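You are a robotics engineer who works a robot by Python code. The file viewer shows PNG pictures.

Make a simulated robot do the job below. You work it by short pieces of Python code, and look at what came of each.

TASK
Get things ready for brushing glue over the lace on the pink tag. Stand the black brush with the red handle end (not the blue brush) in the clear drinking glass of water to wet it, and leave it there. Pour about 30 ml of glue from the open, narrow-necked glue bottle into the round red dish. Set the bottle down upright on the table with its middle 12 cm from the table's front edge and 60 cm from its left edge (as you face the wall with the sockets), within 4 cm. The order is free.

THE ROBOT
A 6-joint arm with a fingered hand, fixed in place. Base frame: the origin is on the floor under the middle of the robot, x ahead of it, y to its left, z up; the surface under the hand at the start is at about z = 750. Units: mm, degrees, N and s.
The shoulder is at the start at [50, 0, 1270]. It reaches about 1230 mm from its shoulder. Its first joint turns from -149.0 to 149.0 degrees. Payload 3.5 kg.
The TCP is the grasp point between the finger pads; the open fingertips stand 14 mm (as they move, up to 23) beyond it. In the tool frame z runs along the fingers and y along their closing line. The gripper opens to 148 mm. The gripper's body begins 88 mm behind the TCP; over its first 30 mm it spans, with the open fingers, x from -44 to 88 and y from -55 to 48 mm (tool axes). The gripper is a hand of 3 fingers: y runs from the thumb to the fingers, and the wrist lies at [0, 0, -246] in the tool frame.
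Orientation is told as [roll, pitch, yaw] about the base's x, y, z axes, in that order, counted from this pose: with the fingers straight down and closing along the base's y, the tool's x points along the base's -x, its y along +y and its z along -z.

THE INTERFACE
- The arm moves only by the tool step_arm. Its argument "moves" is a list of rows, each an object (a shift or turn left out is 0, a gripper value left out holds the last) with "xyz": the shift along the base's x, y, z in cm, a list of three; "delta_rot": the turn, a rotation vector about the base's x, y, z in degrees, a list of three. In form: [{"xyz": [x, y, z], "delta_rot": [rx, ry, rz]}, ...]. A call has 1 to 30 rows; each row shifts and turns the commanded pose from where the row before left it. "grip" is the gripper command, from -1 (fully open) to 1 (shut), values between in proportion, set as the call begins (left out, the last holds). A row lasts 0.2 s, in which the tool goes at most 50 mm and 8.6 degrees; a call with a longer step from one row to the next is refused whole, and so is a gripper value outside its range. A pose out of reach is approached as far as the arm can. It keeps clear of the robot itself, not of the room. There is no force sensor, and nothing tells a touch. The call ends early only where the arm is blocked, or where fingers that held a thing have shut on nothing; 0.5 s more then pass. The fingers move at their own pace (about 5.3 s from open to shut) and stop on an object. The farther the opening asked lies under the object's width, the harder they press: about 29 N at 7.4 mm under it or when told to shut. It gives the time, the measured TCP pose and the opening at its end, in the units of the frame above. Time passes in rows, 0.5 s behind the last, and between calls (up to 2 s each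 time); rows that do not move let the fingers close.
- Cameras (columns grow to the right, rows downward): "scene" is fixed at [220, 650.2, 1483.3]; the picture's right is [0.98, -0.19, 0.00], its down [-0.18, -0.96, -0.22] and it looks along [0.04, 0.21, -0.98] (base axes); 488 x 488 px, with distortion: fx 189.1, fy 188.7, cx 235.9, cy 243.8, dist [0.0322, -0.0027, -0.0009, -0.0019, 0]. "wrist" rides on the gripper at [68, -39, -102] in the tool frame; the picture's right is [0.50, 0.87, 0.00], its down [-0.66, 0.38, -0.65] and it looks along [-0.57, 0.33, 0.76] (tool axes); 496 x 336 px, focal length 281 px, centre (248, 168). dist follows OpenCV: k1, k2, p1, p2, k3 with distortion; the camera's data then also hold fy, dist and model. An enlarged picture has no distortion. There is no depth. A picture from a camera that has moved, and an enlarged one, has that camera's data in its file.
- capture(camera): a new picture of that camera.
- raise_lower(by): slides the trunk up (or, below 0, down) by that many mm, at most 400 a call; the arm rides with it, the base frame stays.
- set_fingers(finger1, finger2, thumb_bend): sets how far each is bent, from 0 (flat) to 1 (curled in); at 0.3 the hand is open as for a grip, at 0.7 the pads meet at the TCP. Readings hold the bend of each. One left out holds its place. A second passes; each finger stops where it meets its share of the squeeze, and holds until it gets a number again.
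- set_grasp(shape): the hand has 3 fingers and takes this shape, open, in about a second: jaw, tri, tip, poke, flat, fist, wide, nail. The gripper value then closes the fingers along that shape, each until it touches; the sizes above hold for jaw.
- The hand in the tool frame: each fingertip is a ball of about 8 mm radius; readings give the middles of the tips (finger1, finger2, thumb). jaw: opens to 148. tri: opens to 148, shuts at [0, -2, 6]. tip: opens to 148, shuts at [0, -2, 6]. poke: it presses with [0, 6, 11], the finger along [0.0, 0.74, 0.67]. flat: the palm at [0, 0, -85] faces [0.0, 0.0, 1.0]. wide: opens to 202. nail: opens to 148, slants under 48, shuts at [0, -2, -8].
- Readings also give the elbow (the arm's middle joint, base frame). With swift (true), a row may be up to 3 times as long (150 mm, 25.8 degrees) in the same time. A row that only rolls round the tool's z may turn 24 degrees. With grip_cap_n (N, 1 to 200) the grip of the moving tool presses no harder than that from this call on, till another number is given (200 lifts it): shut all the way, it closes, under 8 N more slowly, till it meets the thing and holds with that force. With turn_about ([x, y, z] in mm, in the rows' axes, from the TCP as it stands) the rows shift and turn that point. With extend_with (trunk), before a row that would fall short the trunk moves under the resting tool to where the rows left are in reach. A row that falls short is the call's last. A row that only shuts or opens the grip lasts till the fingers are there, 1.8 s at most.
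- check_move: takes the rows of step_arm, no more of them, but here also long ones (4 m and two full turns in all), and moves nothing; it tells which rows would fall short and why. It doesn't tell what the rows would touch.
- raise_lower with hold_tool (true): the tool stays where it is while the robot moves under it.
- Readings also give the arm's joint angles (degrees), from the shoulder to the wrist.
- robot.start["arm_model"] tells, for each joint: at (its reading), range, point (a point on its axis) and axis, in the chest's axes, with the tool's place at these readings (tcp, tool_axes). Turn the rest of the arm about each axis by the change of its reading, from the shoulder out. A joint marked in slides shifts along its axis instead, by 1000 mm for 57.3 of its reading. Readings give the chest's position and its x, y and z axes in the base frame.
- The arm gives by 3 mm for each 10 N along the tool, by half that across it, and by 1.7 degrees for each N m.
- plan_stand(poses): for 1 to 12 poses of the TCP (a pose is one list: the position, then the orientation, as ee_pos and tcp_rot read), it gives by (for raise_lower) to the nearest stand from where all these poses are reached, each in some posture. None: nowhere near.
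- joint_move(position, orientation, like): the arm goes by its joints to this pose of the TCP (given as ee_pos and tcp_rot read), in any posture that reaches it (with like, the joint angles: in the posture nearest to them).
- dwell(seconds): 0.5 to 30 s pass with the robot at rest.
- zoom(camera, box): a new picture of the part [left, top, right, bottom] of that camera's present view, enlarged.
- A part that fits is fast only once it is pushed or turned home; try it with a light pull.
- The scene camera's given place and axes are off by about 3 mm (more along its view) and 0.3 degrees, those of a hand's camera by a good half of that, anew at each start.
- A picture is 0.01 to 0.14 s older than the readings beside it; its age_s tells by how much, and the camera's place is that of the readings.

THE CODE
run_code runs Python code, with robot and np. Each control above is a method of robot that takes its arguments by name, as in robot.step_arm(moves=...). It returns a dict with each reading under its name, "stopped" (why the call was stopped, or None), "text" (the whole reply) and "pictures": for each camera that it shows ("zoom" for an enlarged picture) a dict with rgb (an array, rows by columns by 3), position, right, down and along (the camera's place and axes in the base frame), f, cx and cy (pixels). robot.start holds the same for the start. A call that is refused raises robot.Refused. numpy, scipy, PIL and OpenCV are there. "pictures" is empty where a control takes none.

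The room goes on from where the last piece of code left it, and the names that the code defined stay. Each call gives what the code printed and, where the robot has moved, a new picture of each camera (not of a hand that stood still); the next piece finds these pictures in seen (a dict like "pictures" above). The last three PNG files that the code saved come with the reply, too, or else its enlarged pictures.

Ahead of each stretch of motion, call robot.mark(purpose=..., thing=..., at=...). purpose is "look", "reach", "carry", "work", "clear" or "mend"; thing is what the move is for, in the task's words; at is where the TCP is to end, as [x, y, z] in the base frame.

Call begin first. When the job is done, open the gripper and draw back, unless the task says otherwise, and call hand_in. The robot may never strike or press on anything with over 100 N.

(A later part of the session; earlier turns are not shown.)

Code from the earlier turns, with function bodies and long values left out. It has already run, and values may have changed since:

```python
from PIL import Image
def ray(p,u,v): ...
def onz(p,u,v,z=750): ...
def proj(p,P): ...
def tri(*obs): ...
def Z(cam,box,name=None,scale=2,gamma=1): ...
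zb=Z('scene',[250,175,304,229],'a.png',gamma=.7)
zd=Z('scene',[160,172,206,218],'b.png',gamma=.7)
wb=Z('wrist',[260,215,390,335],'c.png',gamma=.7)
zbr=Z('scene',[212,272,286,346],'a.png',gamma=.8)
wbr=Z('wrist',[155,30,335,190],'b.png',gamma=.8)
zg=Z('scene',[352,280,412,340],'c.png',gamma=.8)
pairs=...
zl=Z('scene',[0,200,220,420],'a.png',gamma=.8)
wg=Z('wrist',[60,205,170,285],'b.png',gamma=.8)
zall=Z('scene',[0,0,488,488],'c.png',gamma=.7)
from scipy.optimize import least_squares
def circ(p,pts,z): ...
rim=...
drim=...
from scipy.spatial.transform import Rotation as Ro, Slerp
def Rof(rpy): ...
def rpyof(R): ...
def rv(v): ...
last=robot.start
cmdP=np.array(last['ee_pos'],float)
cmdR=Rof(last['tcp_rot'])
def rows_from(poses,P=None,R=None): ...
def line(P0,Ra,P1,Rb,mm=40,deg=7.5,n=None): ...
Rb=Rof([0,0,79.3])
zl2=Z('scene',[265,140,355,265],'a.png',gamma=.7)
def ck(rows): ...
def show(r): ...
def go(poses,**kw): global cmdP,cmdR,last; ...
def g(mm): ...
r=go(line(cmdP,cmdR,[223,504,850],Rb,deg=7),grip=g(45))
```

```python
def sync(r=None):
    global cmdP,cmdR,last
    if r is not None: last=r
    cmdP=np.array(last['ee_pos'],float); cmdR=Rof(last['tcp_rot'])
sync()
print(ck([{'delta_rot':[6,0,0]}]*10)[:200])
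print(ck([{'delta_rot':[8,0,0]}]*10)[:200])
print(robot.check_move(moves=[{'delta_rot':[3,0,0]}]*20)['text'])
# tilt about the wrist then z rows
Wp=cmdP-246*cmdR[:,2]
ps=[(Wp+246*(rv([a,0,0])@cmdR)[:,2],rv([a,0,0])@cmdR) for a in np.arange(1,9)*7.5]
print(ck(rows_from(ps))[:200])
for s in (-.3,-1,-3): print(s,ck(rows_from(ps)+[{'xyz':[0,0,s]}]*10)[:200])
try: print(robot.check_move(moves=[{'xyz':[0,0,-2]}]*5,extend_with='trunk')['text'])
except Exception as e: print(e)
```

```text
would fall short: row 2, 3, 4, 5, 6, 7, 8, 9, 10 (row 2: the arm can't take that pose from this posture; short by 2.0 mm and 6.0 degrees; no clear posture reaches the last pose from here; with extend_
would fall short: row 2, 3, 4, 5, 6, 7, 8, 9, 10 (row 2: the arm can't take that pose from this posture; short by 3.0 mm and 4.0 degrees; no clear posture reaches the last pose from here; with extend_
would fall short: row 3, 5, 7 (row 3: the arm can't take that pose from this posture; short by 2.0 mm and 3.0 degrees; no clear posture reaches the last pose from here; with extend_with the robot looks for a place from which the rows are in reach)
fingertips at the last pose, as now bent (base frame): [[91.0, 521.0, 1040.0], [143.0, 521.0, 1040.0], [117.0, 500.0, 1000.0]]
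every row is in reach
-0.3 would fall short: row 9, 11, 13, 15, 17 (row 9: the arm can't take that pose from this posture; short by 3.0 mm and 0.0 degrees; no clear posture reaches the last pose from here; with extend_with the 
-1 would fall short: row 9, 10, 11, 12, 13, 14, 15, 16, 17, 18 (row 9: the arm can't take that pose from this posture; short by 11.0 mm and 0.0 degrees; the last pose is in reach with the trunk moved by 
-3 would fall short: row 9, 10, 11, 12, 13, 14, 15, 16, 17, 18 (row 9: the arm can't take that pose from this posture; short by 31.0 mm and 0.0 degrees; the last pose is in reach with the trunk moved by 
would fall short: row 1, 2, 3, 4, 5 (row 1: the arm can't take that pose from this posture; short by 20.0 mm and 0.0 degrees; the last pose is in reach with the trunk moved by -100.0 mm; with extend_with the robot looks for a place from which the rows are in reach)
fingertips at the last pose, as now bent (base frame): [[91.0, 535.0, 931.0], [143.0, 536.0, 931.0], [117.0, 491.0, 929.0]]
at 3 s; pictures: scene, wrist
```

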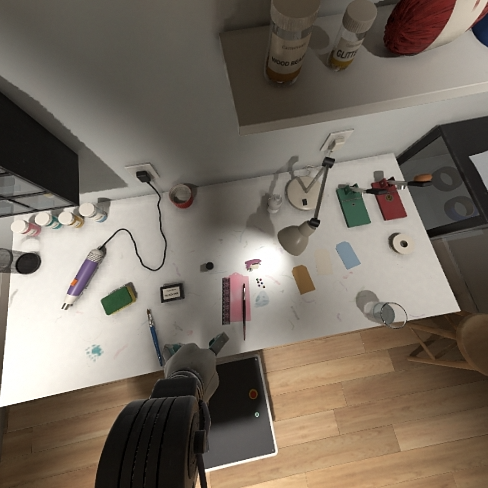

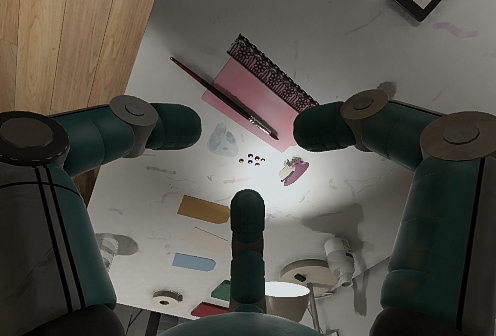

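```python
L=246.
def wrist(P=None,R=None):
    P=cmdP if P is None else P; R=cmdR if R is None else R
    return np.array(P)-L*R[:,2]
r=go(line(cmdP,cmdR,[223,504,cmdP[2]],Rb,deg=8))
W1=r['pictures']['wrist']
if abs(r['ee_pos'][0]-223)<4:
    r=robot.raise_lower(by=-185); show(r); sync(r)
    W2=Z('wrist',[0,0,496,336],'b.png',gamma=.8)
Image.fromarray(W1['rgb']).resize((992,672),Image.LANCZOS).save('a.png')
```

```text
{'stopped': None, 'time_s': 5.7, 'ee_pos': [224.1, 503.5, 1023.9], 'tcp_rot': [-0.1, -0.2, 79.2], 'finger_gap': 47.0, 'shape': 'nail', 'bend': [0.62, 0.62, 0.5], 'fingertips': [[25.3, 15.0, -8.1], [-26.3, 14.7, -7.7], [0.0, -30.7, -7.7]], 'joint angles': [-70.9, 0.0, 2.9, 2.3, 0.0, -89.7, -98.3], 'elbow': [188.7, 409.3, 1267.0], "joints allow a turn about the tool's z of": [270.0, -70.0], 'trunk travel left (down, up)': [-785.0, 185.0], 'chest position': [0.4, 0.5, 1268.7]}
err [ 1.1 -0.5 -0.7] [ 0.2 -0.1 -0.1]
Traceback (most recent call last):
  File "code11", line 7, in <module>
    W1=r['pictures']['wrist']
       ~~~~~~~~~~~~~^^^^^^^^^
KeyError: 'wrist'
at 6 s; pictures: scene, wrist
```

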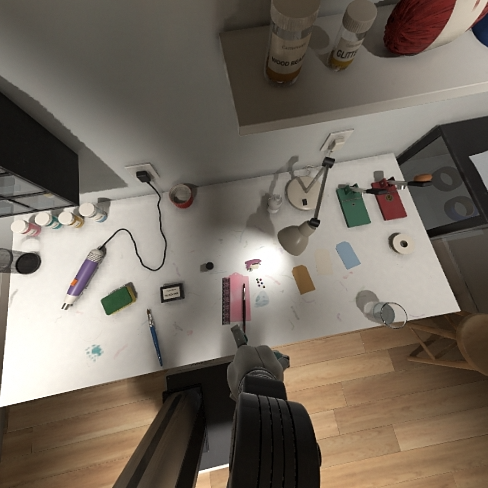

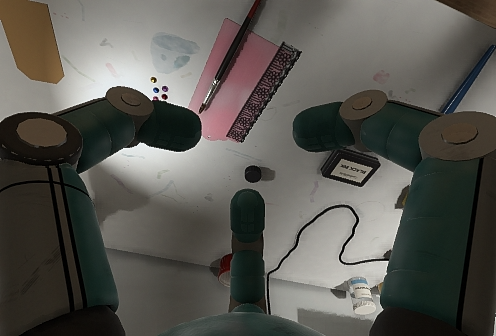

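```python
W1=seen['wrist']
w1z=Z('wrist',[100,0,350,170],'a.png',gamma=.8)
w1d=Z('wrist',[100,220,280,336],'c.png',gamma=.6)
r=robot.raise_lower(by=-190); show(r); sync(r)
W2=Z('wrist',[0,0,496,336],'b.png',gamma=.8)
```

```text
{'stopped': None, 'time_s': 8.4, 'ee_pos': [222.7, 502.6, 835.0], 'tcp_rot': [-0.1, -0.2, 79.1], 'finger_gap': 47.0, 'shape': 'nail', 'bend': [0.62, 0.62, 0.5], 'fingertips': [[25.3, 15.0, -8.1], [-26.3, 14.7, -7.7], [0.0, -30.7, -7.7]], 'joint angles': [-70.9, 0.0, 2.8, 2.3, -0.1, -89.7, -98.2], 'elbow': [194.6, 408.8, 1079.9], 'trunk travel left (down, up)': [-595.0, 375.0], 'chest position': [-1.3, 0.1, 1079.8]}
at 8 s; pictures: scene, wrist, a.png, c.png, b.png
```

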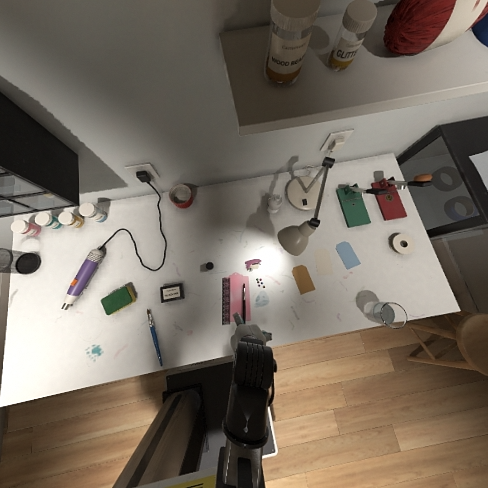

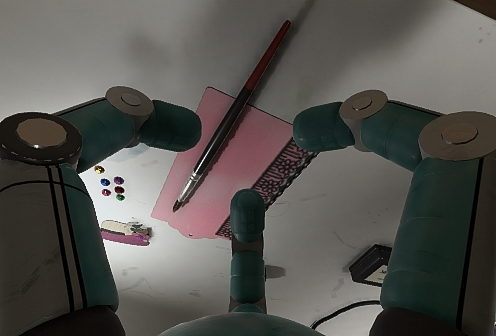

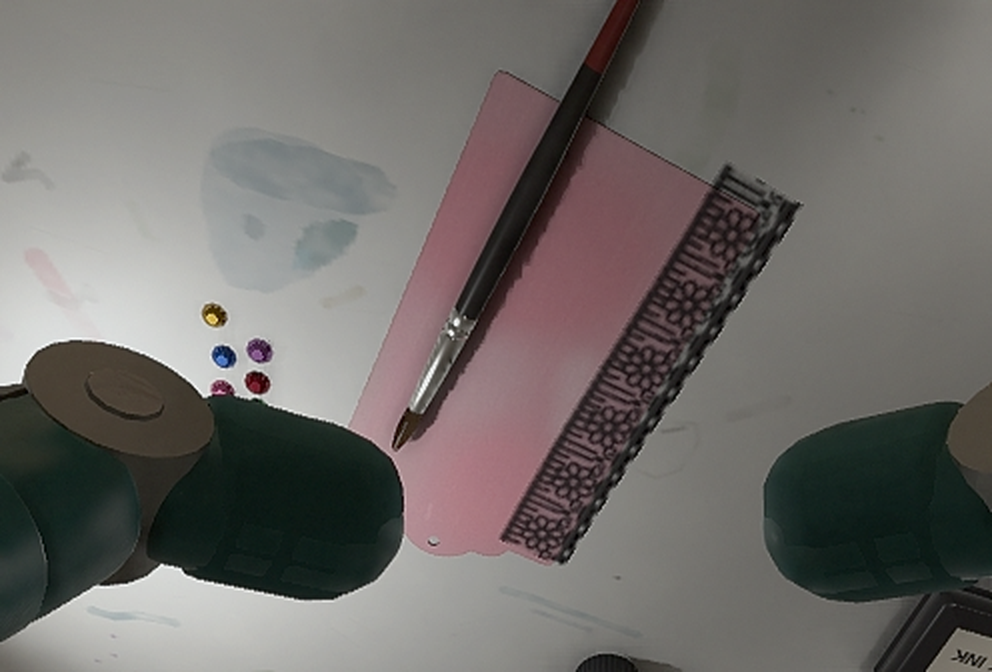

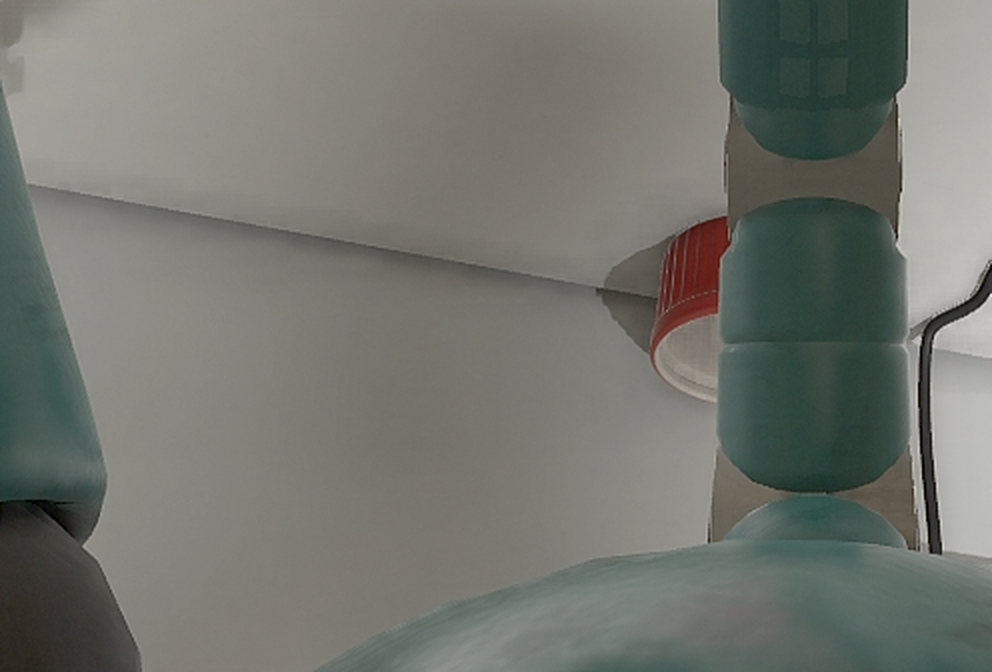

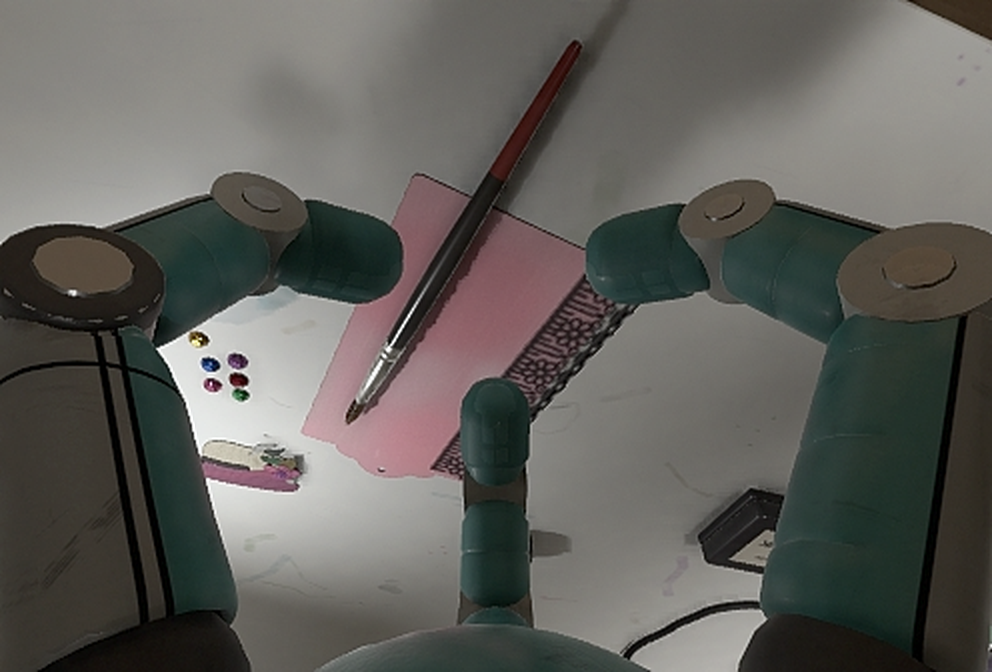

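```python
p1={'tip':(394,450),'red':(593,68),'fer0':(415,410),'fer1':(464,313),'hole':(433,541),'c1':(498,69),'gold':(214,315),'lace':(803,205),'dot':(618,577)}
p2={'tip':(348,423),'end':(577,42),'red':(497,176),'fer0':(360,401),'fer1':(394,347),'hole':(381,468),'c1':(414,173),'c2':(301,433),'gold':(198,339),'green':(241,395)}
for k in pairs:
    obs=[(wbr,pairs[k][1][0]/2,pairs[k][1][1]/2)]
    if k in p1: obs.append((w1z,p1[k][0]/2,p1[k][1]/2))
    if k in p2: obs.append((W2,p2[k][0]/2,p2[k][1]/2))
    print(k,tri(*obs))
print('wall',onz(w1d,28/2,184/2),onz(w1d,600/2,289/2))
```

```text
tip (array([248.8, 653.8, 756.3]), [0.3, 0.7, 0.9])
end (array([212.9, 459.8, 757.9]), [0.5, 0.5])
red (array([221.6, 506.5, 758. ]), [0.4, 0.4, 0.2])
fer0 (array([245.7, 634.6, 757.5]), [0.6, 0.1, 0.7])
fer1 (array([237.8, 593.1, 758.6]), [0.5, 0.8, 0.6])
hole (array([225. , 693.2, 750.7]), [0.4, 0.4, 0.7])
c1 (array([248.3, 517.9, 751.4]), [0.2, 0.3, 0.2])
c2 (array([269.9, 676. , 751.3]), [0.6, 0.6])
gold (array([320.4, 625.7, 750.6]), [0.3, 0.4, 0.7])
green (array([300.3, 656.4, 751.1]), [0.3, 0.3])
lace (array([143.1, 523.3, 751.2]), [0.5, 0.5])
dot (array([147.5, 686.7, 749.3]), [0.0, 0.0])
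wall [ 379.2 1081.2  750. ] [ 128.8 1082.   750. ]
at 8 s; pictures: none, as the robot has not moved
```

```python
e=onz(W2,577/2,42/2,756); t=onz(W2,348/2,423/2,755.5); m=onz(W2,497/2,178/2,755.7)
print(e,t,m,np.linalg.norm(e-t))
d=(e-t)/np.linalg.norm(e-t)
gp=m+d*6
tgt=gp+4.5*Rb[:,1]
dl=tgt-np.array(last['ee_pos']); dl[2]=0
print(gp,tgt,dl,np.linalg.norm(gp-t))
r=go([(cmdP+dl,cmdR)],grip=g(28))
r=robot.raise_lower(by=-72); show(r); sync(r)
W3=Z('wrist',[130,40,366,250],'b.png',gamma=.7)
```

```text
[212.7 460.7 756. ] [248.  654.1 755.5] [220.9 508.3 755.7] 196.64373165085135
[219.8 502.4 755.7] [215.4 503.3 755.7] [-7.3  0.7  0. ] 154.27444369272212
{'stopped': None, 'time_s': 9.2, 'ee_pos': [217.2, 502.7, 834.4], 'tcp_rot': [-0.1, -0.2, 79.1], 'finger_gap': 32.4, 'shape': 'nail', 'bend': [0.67, 0.67, 0.56], 'fingertips': [[20.6, 12.2, -8.6], [-20.5, 11.8, -7.6], [-0.1, -23.0, -7.7]], 'joint angles': [-71.7, 0.0, 2.8, 2.2, -0.1, -89.7, -97.4], 'elbow': [187.3, 403.7, 1080.4], "joints allow a turn about the tool's z of": [270.0, -70.0], 'trunk travel left (down, up)': [-595.0, 375.0], 'chest position': [-1.4, 0.1, 1079.6]}
err [ 1.8 -0.6 -0.6] [0. 0. 0.]
{'stopped': None, 'time_s': 10.6, 'ee_pos': [217.1, 502.8, 762.8], 'tcp_rot': [-0.1, -0.2, 79.1], 'finger_gap': 27.4, 'shape': 'nail', 'bend': [0.68, 0.68, 0.55], 'fingertips': [[19.5, 11.5, -8.4], [-18.8, 11.0, -8.3], [-0.2, -20.9, -8.0]], 'joint angles': [-71.7, 0.0, 2.8, 2.2, -0.1, -89.7, -97.4], 'elbow': [181.7, 408.7, 1006.5], 'trunk travel left (down, up)': [-523.0, 447.0], 'chest position': [0.7, 1.1, 1008.1]}
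at 11 s; pictures: scene, wrist, b.png
```

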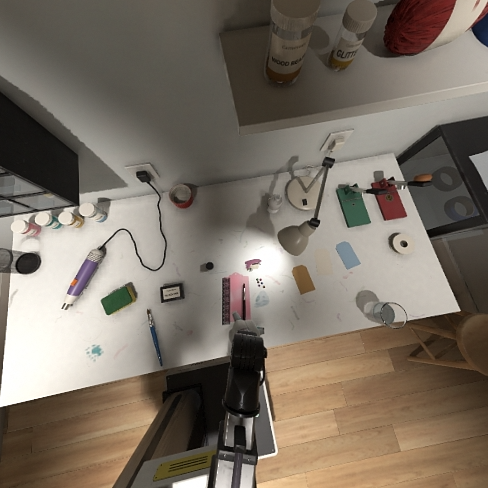

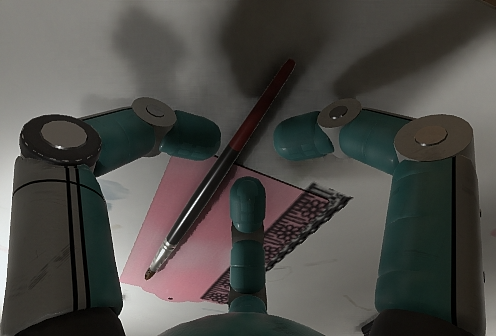

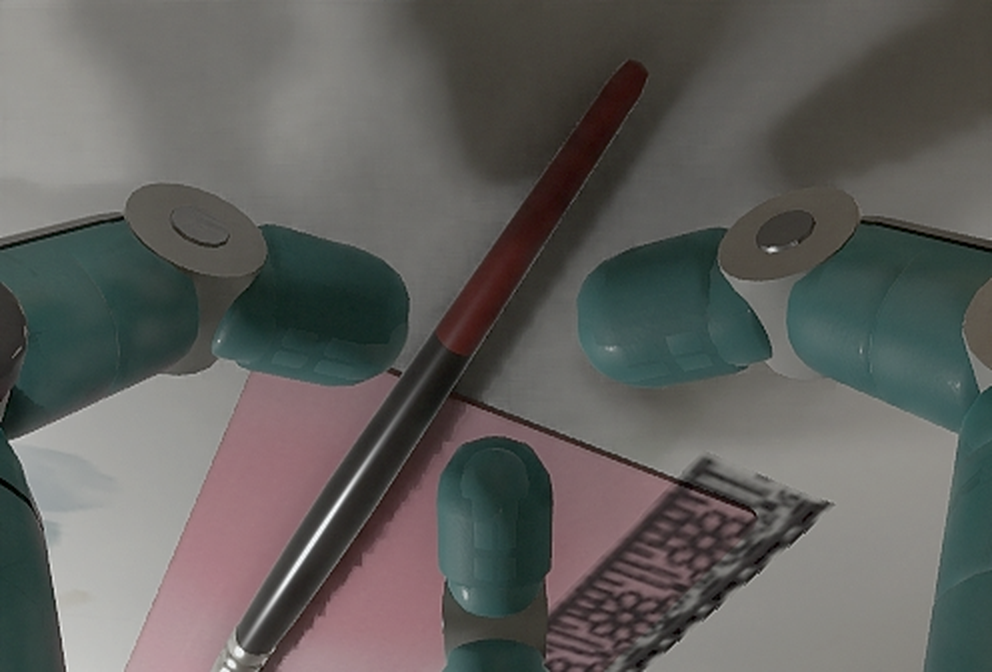

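```python
def totool(P,r=None):
    r=r or last
    return Rof(r['tcp_rot']).T@(np.array(P)-np.array(r['ee_pos']))
for n,(u,v) in dict(end=(636,68),red=(453,345),fer=(249,642)).items():
    P=onz(W3,u/2,v/2,755.5);print(n,P,totool(P))
print(tri((W3,636/2,66/2),(W2,577/2,42/2),(wbr,92,61)))
print('lace',tri((W3,836/2,503/2),(w1z,803/2,205/2),(wbr,237,8)))
print('tag edge',onz(W3,460/2,399/2,751),onz(W3,750/2,513/2,751))
print('f2',np.array(last['ee_pos'])+cmdR@last['fingertips'][1])
print('dia',np.linalg.norm(ray(W3,436/2,333/2)[1]-ray(W3,472/2,355/2)[1])*np.linalg.norm(W3['position']-onz(W3,453/2,345/2,755.5)))
```

```text
end [213.8 459.7 755.5] [43.  -4.9  7.2]
red [222.1 506.  755.5] [-4.  -4.3  7.3]
fer [238.8 591.8 755.5] [-91.5  -4.5   7.6]
(array([213.4, 459.7, 756.4]), [0.8, 1.0, 0.4])
lace (array([143. , 523.4, 748.5]), [0.8, 1.2, 0.6])
tag edge [216.9 519.3 751. ] [158.8 527.7 751. ]
f2 [209.8 523.3 771.1]
dia 6.251958741670964
at 11 s; pictures: none, as the robot has not moved
```

```python
r=robot.raise_lower(by=-11.8); show(r); sync(r)
r=robot.step_arm(moves=[{}],grip=1,grip_cap_n=5); show(r); sync(r)
W4=Z('wrist',[130,40,366,250],'b.png',gamma=.7)
```

```text
{'stopped': None, 'time_s': 11.3, 'ee_pos': [216.9, 503.1, 750.6], 'tcp_rot': [-0.1, -0.4, 79.0], 'finger_gap': 28.0, 'shape': 'nail', 'bend': [0.68, 0.69, 0.55], 'fingertips': [[19.5, 11.5, -8.4], [-17.9, 11.5, -9.1], [-0.2, -20.9, -8.0]], 'joint angles': [-71.7, 0.0, 2.8, 2.2, 0.0, -89.6, -97.4], 'elbow': [185.5, 407.4, 995.1], 'trunk travel left (down, up)': [-511.0, 459.0], 'chest position': [0.8, -0.6, 995.5]}
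{'stopped': None, 'time_s': 13.3, 'ee_pos': [217.1, 502.8, 750.8], 'tcp_rot': [-0.1, -0.3, 79.1], 'finger_gap': 6.6, 'shape': 'nail', 'bend': [0.74, 0.75, 0.6], 'fingertips': [[6.6, 5.1, -8.7], [-6.2, 3.7, -8.9], [0.7, -13.4, -8.5]], 'joint angles': [-71.7, 0.0, 2.8, 2.2, -0.1, -89.7, -97.4], 'elbow': [185.5, 407.4, 995.1], "joints allow a turn about the tool's z of": [270.0, -70.0], 'trunk travel left (down, up)': [-511.0, 459.0], 'chest position': [0.9, -0.5, 995.9]}
at 13 s; pictures: scene, wrist, b.png
```

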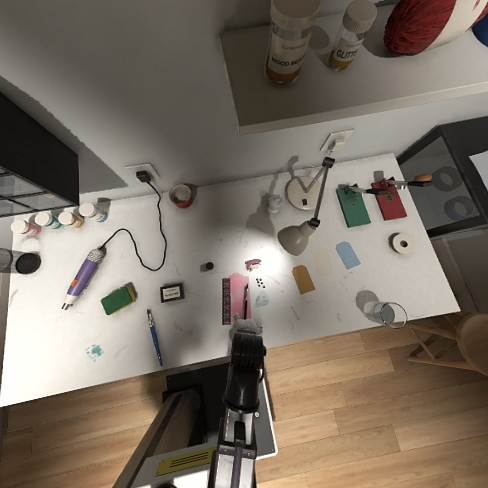

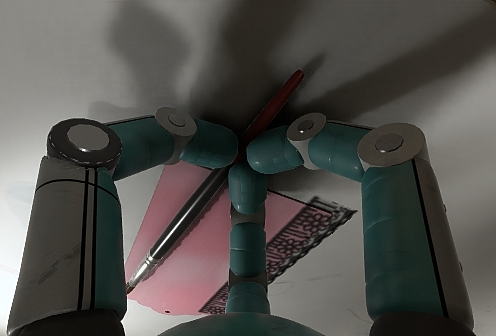

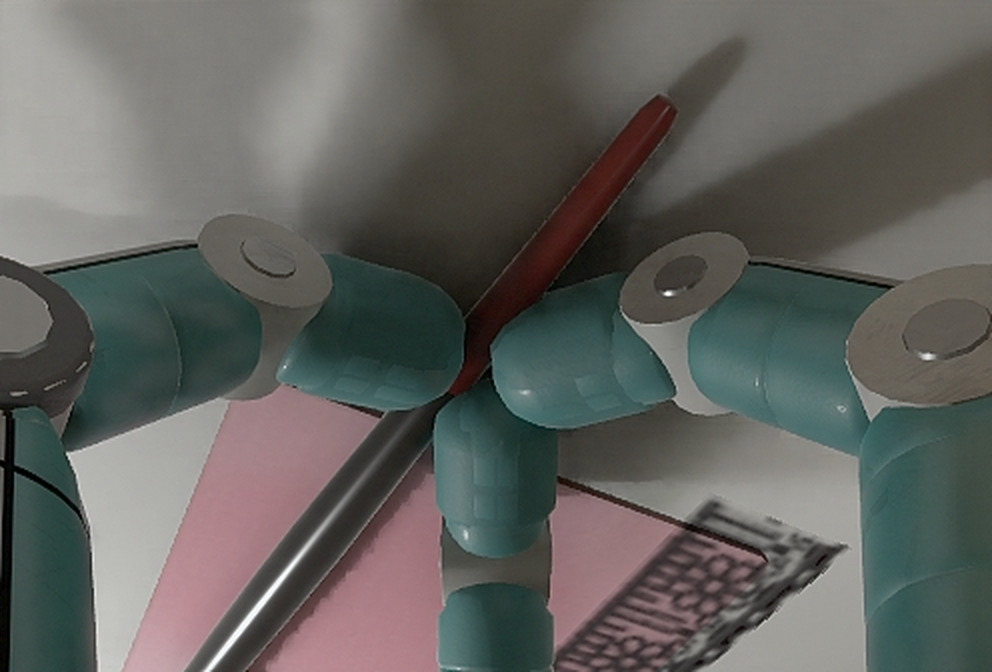

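```python
W4f=seen['wrist']
robot.mark(purpose='carry',thing='black brush with the red handle end',at=[645,515,880])
r=robot.raise_lower(by=20); show(r); sync(r)
W5=Z('wrist',[0,0,496,336],'b.png',gamma=.7)
```

```text
{'stopped': None, 'time_s': 14.1, 'ee_pos': [215.7, 502.9, 771.0], 'tcp_rot': [-0.1, -0.3, 79.1], 'finger_gap': 6.0, 'shape': 'nail', 'bend': [0.75, 0.75, 0.6], 'fingertips': [[5.2, 4.6, -9.5], [-6.2, 4.5, -9.3], [0.7, -13.4, -8.5]], 'joint angles': [-71.7, 0.0, 2.8, 2.3, -0.1, -89.7, -97.4], 'elbow': [184.2, 407.5, 1018.3], 'trunk travel left (down, up)': [-531.0, 439.0], 'chest position': [0.7, 0.3, 1016.6]}
at 14 s; pictures: scene, wrist, b.png
```

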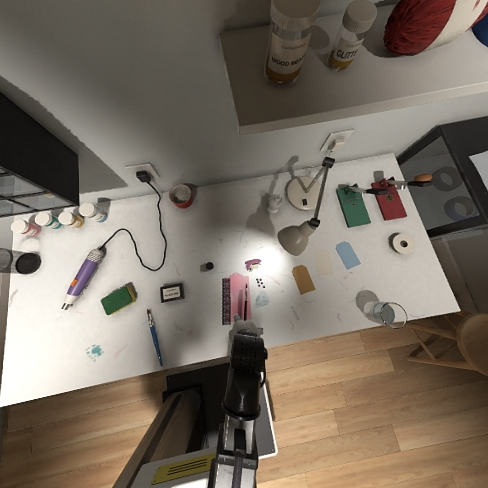

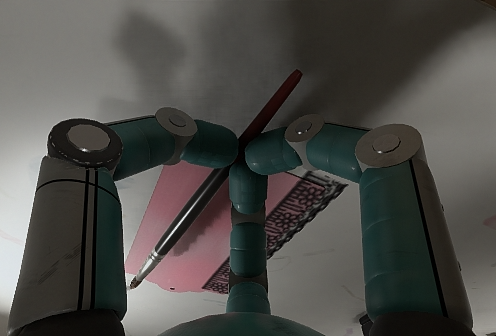

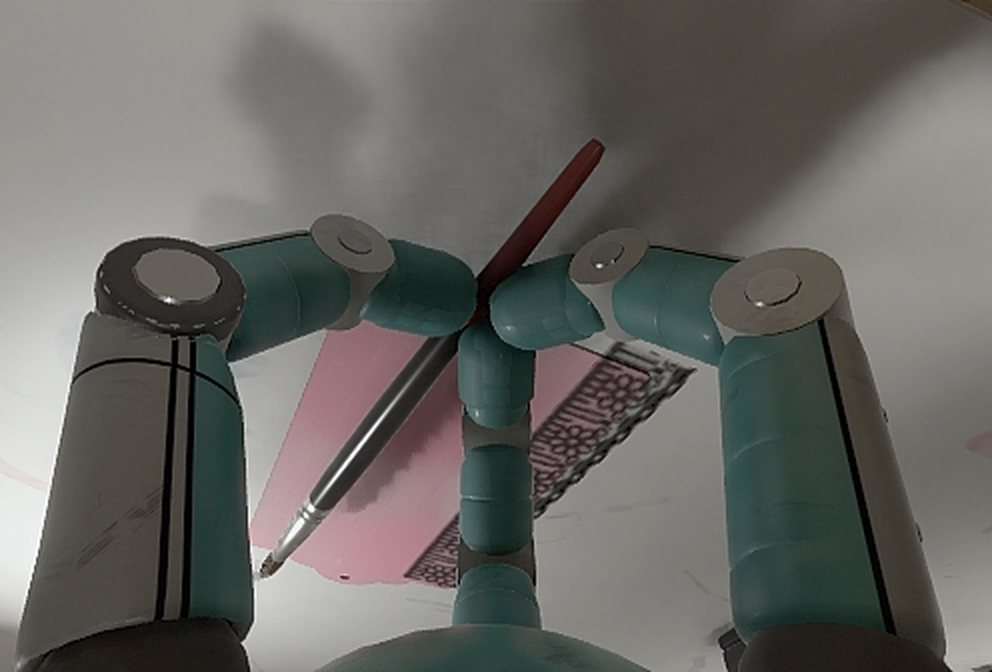

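```python
r=robot.raise_lower(by=60); show(r); sync(r)
W6=Z('wrist',[100,50,470,300],'b.png',gamma=.7)
S6=Z('scene',[215,270,285,340],'a.png',gamma=.7)
# lamp rim: circle fit from wrist view (rim ellipse) and scene silhouette
rw=[(155,377),(200,373),(260,374),(320,383),(380,400),(419,423),(400,443),(350,455),(290,460),(220,457),(160,448)]
rs=[(236,745),(248,790),(280,838),(320,874),(360,897),(385,904)]
def circ3(x,n=720):
    c=x[:3];nrm=np.array([x[3],x[4],-1.]);nrm/=np.linalg.norm(nrm)
    a=np.cross(nrm,[0,1,0]);a/=np.linalg.norm(a);b=np.cross(nrm,a)
    return c,nrm,a,b
def res(x):
    c,n,a,b=circ3(x);out=[]
    for p,pts in((wb,rw),(zl2,rs)):
        for u,v in pts:
            o,d=ray(p,u/2,v/2);P=o+d*((c-o)@n)/(d@n);out.append(np.linalg.norm(P-c)-x[5])
    return out
for z0 in (930,1000):
  s=least_squares(res,[*onz(zl2,330/2,790/2,z0),-.5,-.3,48]);print(s.x.round(2).tolist(),np.abs(s.fun).max())
```

```text
{'stopped': None, 'time_s': 15.3, 'ee_pos': [216.3, 503.8, 829.8], 'tcp_rot': [-0.1, -0.3, 79.1], 'finger_gap': 6.0, 'shape': 'nail', 'bend': [0.75, 0.75, 0.6], 'fingertips': [[5.2, 4.6, -9.5], [-6.2, 4.5, -9.3], [0.7, -13.4, -8.5]], 'joint angles': [-71.7, 0.0, 2.8, 2.2, -0.1, -89.7, -97.4], 'elbow': [182.9, 409.1, 1076.5], 'trunk travel left (down, up)': [-591.0, 379.0], 'chest position': [0.0, 0.7, 1075.3]}
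[381.28, 736.12, 947.01, -1.67, -0.99, 43.08] 26.561320729282226
[381.28, 736.12, 947.0, -1.67, -0.99, 43.07] 26.563037583036365
at 15 s; pictures: scene, wrist, b.png, a.png
```

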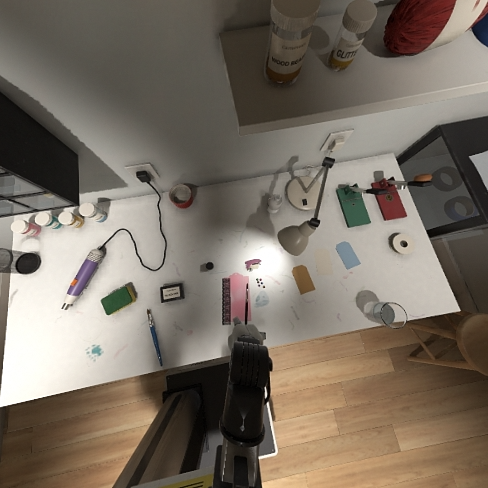

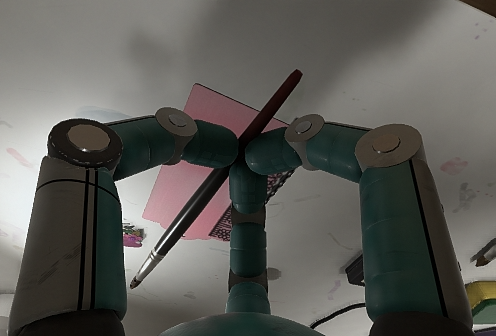

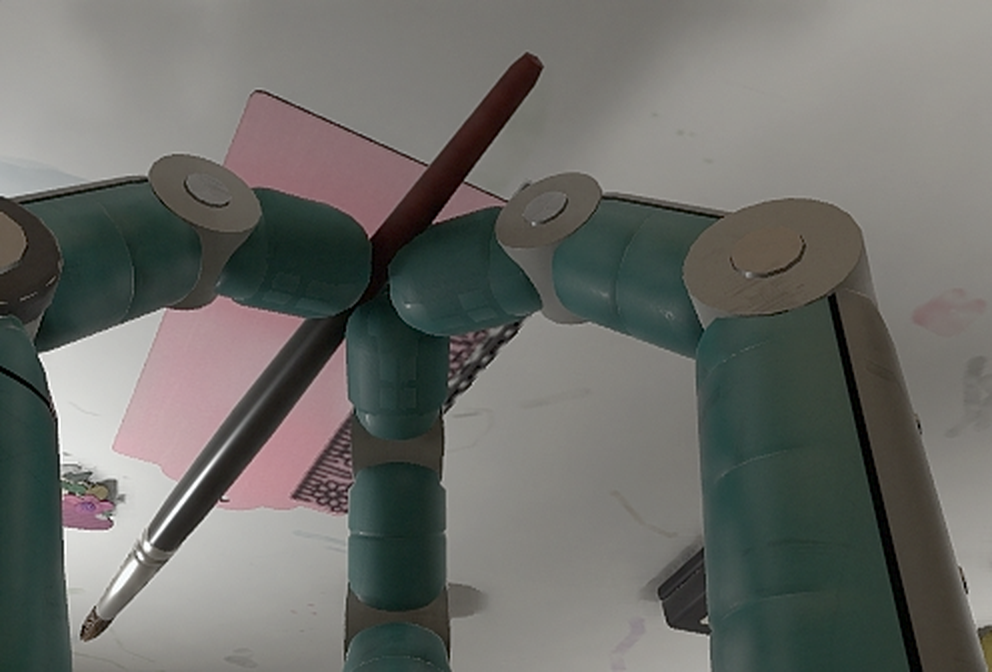

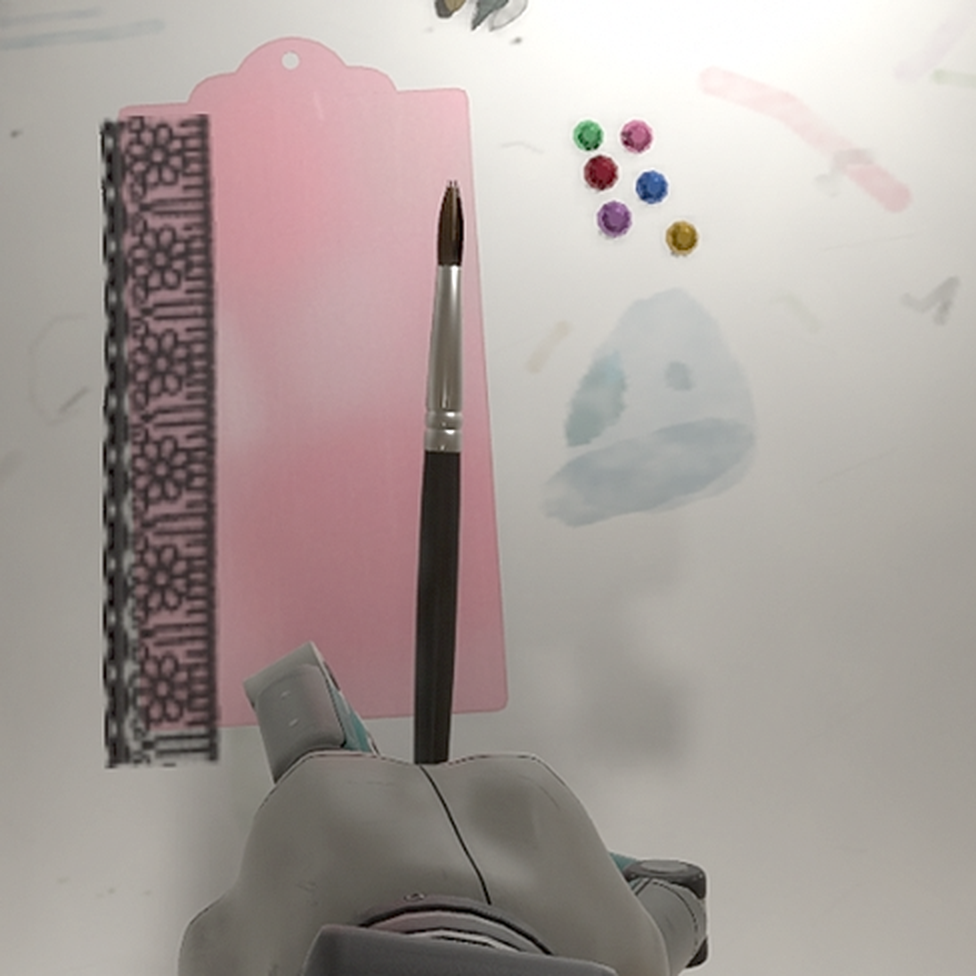

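```python
cal=[]
for k in pairs:
    obs=[(wbr,pairs[k][1][0]/2,pairs[k][1][1]/2)]
    if k in p1: obs.append((w1z,p1[k][0]/2,p1[k][1]/2))
    if k in p2: obs.append((W2,p2[k][0]/2,p2[k][1]/2))
    cal.append((zbr,pairs[k][0][0]/2,pairs[k][0][1]/2,tri(*obs)[0],1.))
cal.append((zg,240/2,262/2,onz(wg,620/2,364/2),4.))
def corr(p,x=None):
    x=xs if x is None else x
    q=dict(p);Rr=rv(x[3:6]);q['position']=p['position']+x[:3]
    for k in('right','down','along'): q[k]=Rr@p[k]
    return q
def resc(x):
    out=list(x[:3]/[3,3,5])+list(x[3:]/.3)
    for p,u,v,P,s in cal: out+=list((onz(corr(p,x),u,v,P[2])-P)[:2]/s)
    # front edge y=420, left edge straight along y
    for p,u,v in((zl,23,896),(zl,700,757),(zall,922,622),(zall,600,687)): out.append((onz(corr(p,x),u/2,v/2)[1]-420)/2)
    return out
xs=least_squares(resc,np.zeros(6)).x;print(xs.round(2).tolist(),np.round(resc(xs),1))
for n,(p,u,v) in dict(FL=(zl,23,896),L2=(zl,70,150),FR=(zall,922,622),BR=(zall,791,301),w=(zd,0,443)).items(): print(n,onz(corr(p),u/2,v/2))
gb=[(197,470),(205,420),(240,378),(300,354),(205,540),(240,610),(290,655)]
print('glass',circ(corr(zg),gb,750),circ(corr(zg),rim,841))
print('dish',circ(corr(zd),drim,790))
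print('mouth',tri((corr(zb),499/2,390/2),(wb,628/2,384/2)))
print('bottle base',circ(corr(zb),[(292,570),(305,625),(350,670),(415,688),(480,670),(520,630)],750))
for a,b in(((452,181),(85,640)),((450,265),(104,611)),((442,450),(160,543))):
    X,e_=tri((corr(S6),a[0]/2,a[1]/2),(W6,b[0]/2,b[1]/2));print(X,e_,totool(X))
print('end',totool(onz(W6,534/2,60/2,last['ee_pos'][2]+4)))
```

```text
[-0.68, -0.01, 0.94, -0.12, 0.18, 0.33] [-0.2 -0.   0.2 -0.4  0.6  1.1  0.3 -0.  -0.1  0.5 -0.1 -0.9 -0.5 -0.5
 -0.2 -0.7 -0.3 -0.4 -0.  -0.5  0.6  0.1 -0.   0.3  0.9  1.  -0.1  0.2
 -0.2 -0.1 -0.2 -0.   0.4  0.8  0.1  0.6]
FL [-591.9  420.8  750. ]
L2 [-589.5 1009.5  750. ]
FR [989.  420.3 750. ]
BR [ 991.9 1079.9  750. ]
w [ -26.3 1083.5  750. ]
glass (array([690.9, 470.6,  35.1]), np.float64(0.9)) (array([690.7, 470.6,  39.6]), np.float64(0.8))
dish (array([  65.9, 1039.8,   44.6]), np.float64(0.8))
mouth (array([424.9, 933.8, 846.4]), [0.0, 0.0])
bottle base (array([425.7, 935.6,  27.5]), np.float64(0.2))
[257.  651.9 830.4] [0.5, 0.5] [-153.1  -12.     0.2]
[253.  632.5 830.8] [0.1, 0.1] [-133.4  -11.7   -0.2]
[243.  591.2 832.9] [0.2, 0.2] [-90.9  -9.7  -2.7]
end [45.1 -4.4 -4.2]
at 15 s; pictures: none, as the robot has not moved
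```

```python
def projN(p,P):
    q=np.asarray(P,float)-p['position']
    w=q@p['along']
    return np.stack([p['cx']+p['f']*(q@p['right'])/w,p['cy']+p['f']*(q@p['down'])/w],-1)
tt=np.linspace(0,2*np.pi,3000)
def res2(x):
    c,n,a,b=circ3(x);C=c+x[5]*(np.outer(np.cos(tt),a)+np.outer(np.sin(tt),b));out=[]
    for p,pts in((wb,rw),(corr(zl2),rs)):
        U=projN(p,C)*2
        for uv in pts: out.append(np.linalg.norm(U-uv,axis=1).min())
    return out
for i0 in ([385,735,950,-1,-.6,48],[375,735,1000,-1,-.6,48],[385,735,950,-.4,-.3,48]):
    s=least_squares(res2,i0,diff_step=1e-3,x_scale=[10,10,10,.1,.1,5]);print(s.x.round(2).tolist(),np.abs(s.fun).max())
tipT=np.array([-153.,-12,0]);eT=np.array([196,9,-3.5]);eT/=np.linalg.norm(eT)
Rc=Ro.align_vectors([[1,0,0]],[eT])[0].as_matrix()
def hv(a): return np.array([np.cos(np.radians(a)),np.sin(np.radians(a)),0])
up=np.array([0,0,1.])
def Rbrush(th,ha=120):
    t=np.radians(th);h=hv(ha);x=np.cos(t)*h+np.sin(t)*up;z=np.sin(t)*h-np.cos(t)*up
    return np.stack([x,np.cross(z,x),z],1)@Rc
def pose_pt(pT,xy,R,wz):
    P=np.zeros(3);P[:2]=np.array(xy)[:2]-(R@pT)[:2];P[2]=wz+L*R[2,2];return P,R
G=np.array([691,470.6,0])
W_=wrist();wz=W_[2]
P1,R1=pose_pt(tipT,G-5*hv(120),Rbrush(75),wz)
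W1_=wrist(P1,R1)
Rt=Ro.align_vectors([R1[:,2]],[cmdR[:,2]])[0]
roll=Ro.from_matrix((Rt.as_matrix()@cmdR).T@R1).as_rotvec(degrees=True);print(roll,Rt.as_rotvec(degrees=True))
def ease(n,k=2):
    v=np.minimum(np.minimum(np.arange(1,n+1),np.arange(n,0,-1))/(k+1),1);return np.cumsum(v)/v.sum()
n=24;sr=np.r_[ease(21,1),1,1,1];sp=ease(n,3)
path=[]
for a,b in zip(sr,sp):
    R=rv(Rt.as_rotvec(degrees=True)*a)@cmdR@rv(roll*a);Wp=W_+(W1_-W_)*b
    path.append((Wp+L*R[:,2],R));tp=path[-1][0]+R@tipT
    print(Wp,path[-1][0],tp,round(np.linalg.norm((tp-G)[:2])),round(np.linalg.norm(path[-1][0]-[385,735,950])))
print(ck(rows_from(path)))
```

```text
[406.15, 747.8, 909.97, -0.73, -0.39, 47.5] 2.9978391338129042
[405.96, 747.76, 910.11, -0.73, -0.39, 47.38] 2.8674064138336153
[406.0, 747.79, 910.04, -0.73, -0.39, 47.38] 2.9516456883134463
[ -0.    0.  136.7] [63.9 37.   0.4]
[ 222.5  500.2 1075.8] [219.2 508.3 829.9] [268.7 653.5 834. ] 460 305
[ 236.3  495.4 1075.8] [225.1 517.1 831. ] [291.7 655.1 840.2] 440 295
[ 257.   488.2 1075.8] [237.9 523.5 833.1] [320.7 652.1 845.3] 412 283
[ 284.6  478.6 1075.8] [257.7 527.3 836.2] [355.6 644.8 849.1] 378 269
[ 312.2  468.9 1075.8] [277.6 530.9 840.3] [389.  635.9 851.5] 344 255
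[ 339.7  459.3 1075.8] [297.6 534.3 845.3] [420.7 625.7 852.6] 312 243
[ 367.3  449.7 1075.8] [317.8 537.4 851.3] [450.5 614.5 852.2] 280 231
[ 394.9  440.1 1075.8] [338.2 540.1 858.3] [478.1 602.7 850.6] 251 220
[ 422.5  430.5 1075.8] [358.9 542.3 866.1] [503.5 590.6 848. ] 223 212
[ 450.   420.8 1075.8] [379.8 544.1 874.8] [526.3 578.5 844.7] 197 205
[ 477.6  411.2 1075.8] [401.  545.4 884.4] [546.7 566.6 841. ] 173 201
[ 505.2  401.6 1075.8] [422.5 546.2 894.7] [564.5 555.3 837.2] 152 200
[ 532.8  392.  1075.8] [444.4 546.3 905.8] [579.9 544.6 833.8] 133 203
[ 560.4  382.4 1075.8] [466.7 545.8 917.6] [593.  534.6 831.2] 117 209
[ 587.9  372.7 1075.8] [489.3 544.7 930.1] [603.8 525.4 829.8] 103 218
[ 615.5  363.1 1075.8] [512.3 542.8 943.1] [612.8 517.  830. ] 91 231
[ 643.1  353.5 1075.8] [535.8 540.1 956.8] [620.1 509.3 832.3] 81 246
[ 670.7  343.9 1075.8] [559.7 536.7 970.9] [626.2 502.1 836.9] 72 265
[ 698.2  334.3 1075.8] [584.  532.5 985.4] [631.3 495.4 844.2] 65 286
[ 725.8  324.7 1075.8] [ 608.9  527.5 1000.3] [636.  488.8 854.3] 58 309
[ 753.4  315.  1075.8] [ 635.3  519.8 1007.9] [652.1 480.7 860.5] 40 335
[ 774.1  307.8 1075.8] [ 656.   512.6 1007.9] [672.8 473.5 860.5] 18 355
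[ 787.9  303.  1075.8] [ 669.7  507.8 1007.9] [686.6 468.7 860.5] 5 369
[ 794.8  300.6 1075.8] [ 676.6  505.4 1007.9] [693.5 466.3 860.5] 5 376
every row is in reach
at 15 s; pictures: scene, wrist
```

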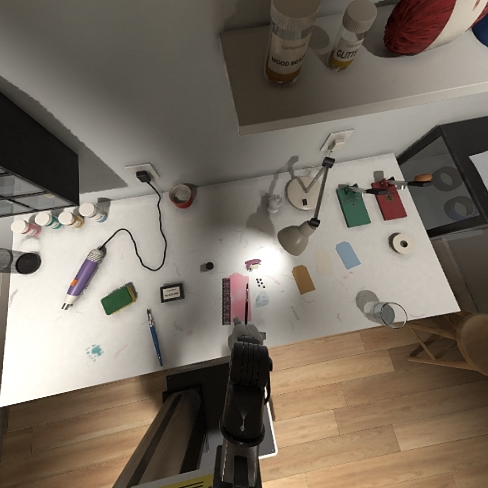

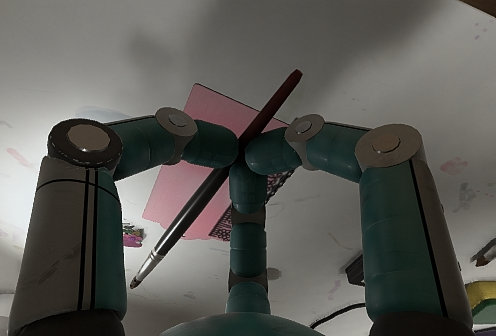

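```python
P1,R1=pose_pt(tipT,G-5*hv(120),Rbrush(77),wz)
W1_=wrist(P1,R1)
Rt=Ro.align_vectors([R1[:,2]],[cmdR[:,2]])[0]
roll=Ro.from_matrix((Rt.as_matrix()@cmdR).T@R1).as_rotvec(degrees=True)
n=27;sr=np.r_[ease(22,1),[1]*5];sp=ease(n,3)
path=[]
for a,b in zip(sr,sp):
    R=rv(Rt.as_rotvec(degrees=True)*a)@cmdR@rv(roll*a);Wp=W_+(W1_-W_)*b
    path.append((Wp+L*R[:,2],R));tp=path[-1][0]+R@tipT
    if b>.7: print(tp,round(np.linalg.norm((tp-G)[:2])))
c=ck(rows_from(path));print(c)
if c.startswith('every'):
    r=go(path)
    W7=Z('wrist',[40,180,270,336],'b.png',gamma=.7)
    S7=Z('scene',[345,255,455,365],'a.png',gamma=.8)
```

```text
[589.9 515.5 842.7] 111
[592.7 509.7 850.6] 106
[595.1 503.9 861.1] 101
[608.5 496.7 867.4] 87
[632.8 488.  867.4] 61
[657.1 479.3 867.4] 35
[675.3 472.8 867.4] 16
[687.4 468.4 867.4] 4
[693.5 466.3 867.4] 5
every row is in reach
{'stopped': None, 'time_s': 21.2, 'ee_pos': [679.2, 499.4, 1016.1], 'tcp_rot': [11.2, 75.6, -48.7], 'finger_gap': 6.1, 'shape': 'nail', 'bend': [0.75, 0.75, 0.6], 'fingertips': [[5.2, 4.6, -9.5], [-6.2, 4.5, -9.3], [0.7, -13.4, -8.5]], 'joint angles': [-21.4, 0.0, 10.6, 10.2, 75.9, -98.2, -4.9], 'elbow': [705.7, 255.0, 1076.9], "joints allow a turn about the tool's z of": [170.0, -160.0], 'trunk travel left (down, up)': [-591.0, 379.0], 'chest position': [0.0, 0.6, 1075.7]}
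err [-0.  -1.5 -0.1] [ 0.  -0.2 -0.2]
at 21 s; pictures: scene, wrist, b.png, a.png
```

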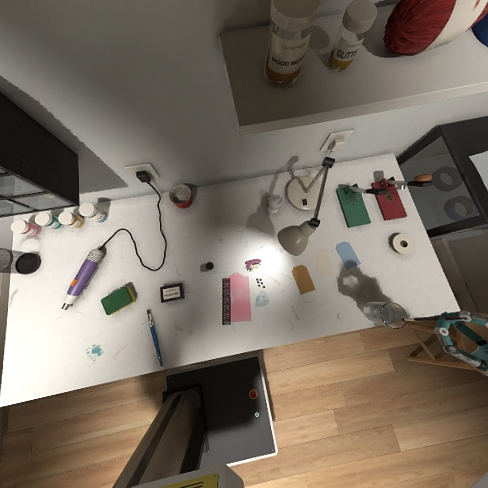

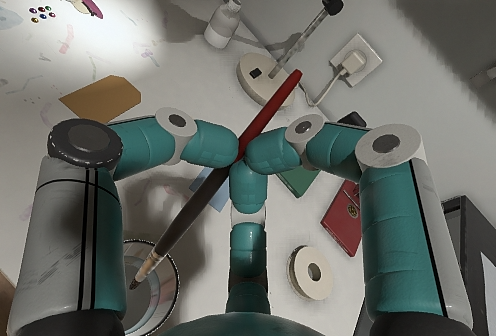

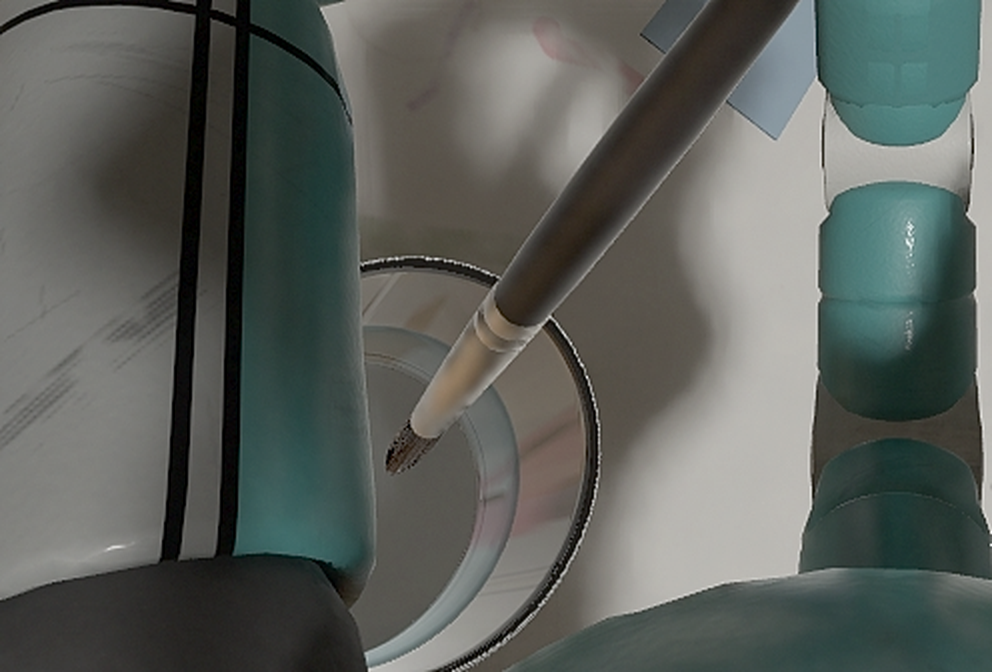

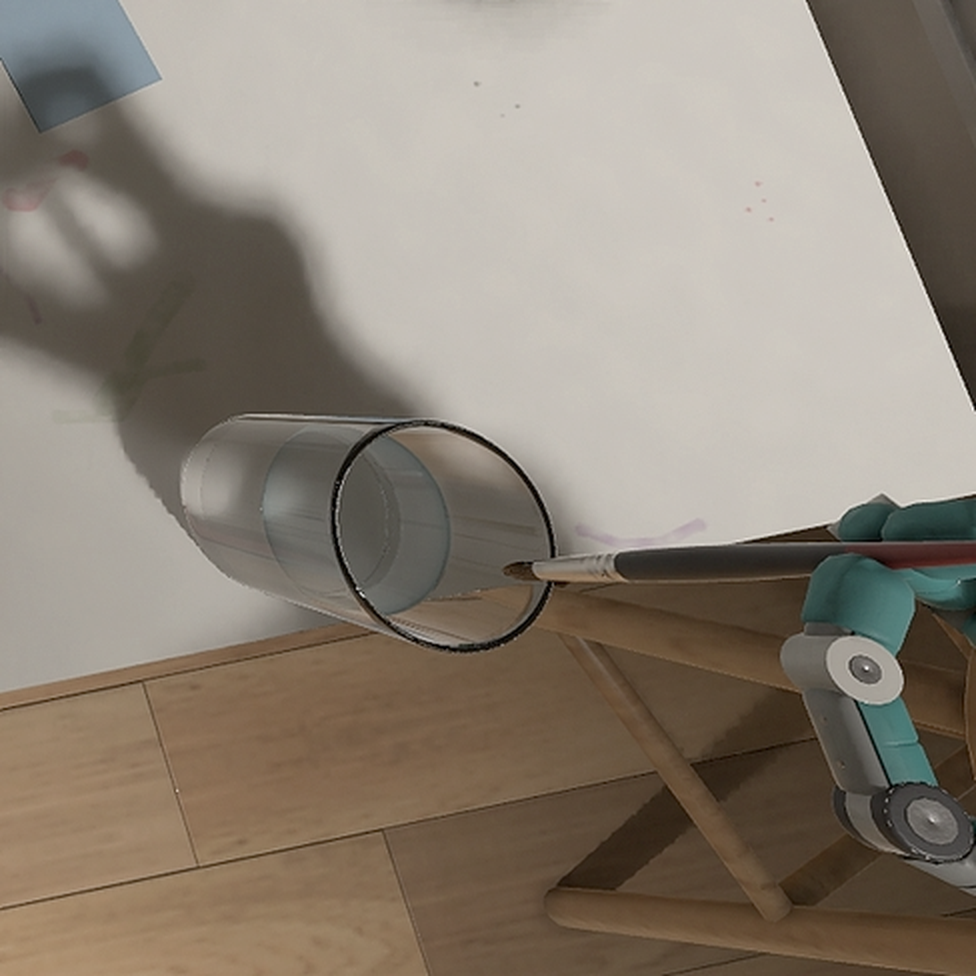

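```python
def hcirc(sets,x0):
    def f(x):
        out=[]
        for p,pts in sets:
            for u,v in pts: out.append(np.linalg.norm(onz(p,u/2,v/2,x[2])[:2]-x[:2])-x[3])
        return out
    s=least_squares(f,x0);return s.x,np.abs(s.fun).max().round(1)
wr=[(362,262),(415,256),(470,268),(555,320),(585,375),(601,450),(590,530),(555,600),(500,655)]
print('rim',hcirc([(corr(zg),rim),(W7,wr)],[691,470,841,39]))
print('water',hcirc([(corr(zg),[(349,510),(375,420),(440,381),(692,580),(660,675),(590,718),(380,630),(660,470)]),(W7,[(366,324),(420,332),(505,405),(520,470),(505,550),(460,615),(400,655)])],[691,470,800,35]))
print('floor',hcirc([(corr(zg),[(237,480),(255,415),(310,368),(250,560),(580,560),(565,620),(520,668),(570,495),(545,445),(460,680)]),(W7,[(368,358),(410,372),(465,430),(479,490),(465,560),(425,615),(370,650)])],[691,470,765,33]))
X,e_=tri((corr(S7),503/2,570/2),(W7,390/2,473/2));print('tip',X,e_,totool(X))
X,e_=tri((corr(S7),622/2,566/2),(W7,515/2,315/2));print('fer',X,e_,totool(X))
print('blue',tri((corr(S7),162/2,79/2),(W7,776/2,139/2)))
zg2=Z('scene',[360,296,396,332],'a.png',gamma=.9)
wb7=Z('wrist',[170,0,290,80],'b.png',gamma=.8)
```

```text
rim (array([694.4, 470.5, 837.4,  40.7]), np.float64(2.5))
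water (array([693.9, 470.7, 796.8,  36.1]), np.float64(2.5))
floor (array([693.5, 471.1, 764.1,  36.4]), np.float64(2.0))
tip [693.5 462.6 861. ] [1.5, 1.5] [-159.4  -13.8    0. ]
fer [686.2 474.8 919.6] [1.8, 1.8] [-99.2 -11.1  -0.5]
blue (array([706.8, 644.9, 750.2]), [2.1, 2.1])
at 21 s; pictures: a.png, b.png
```

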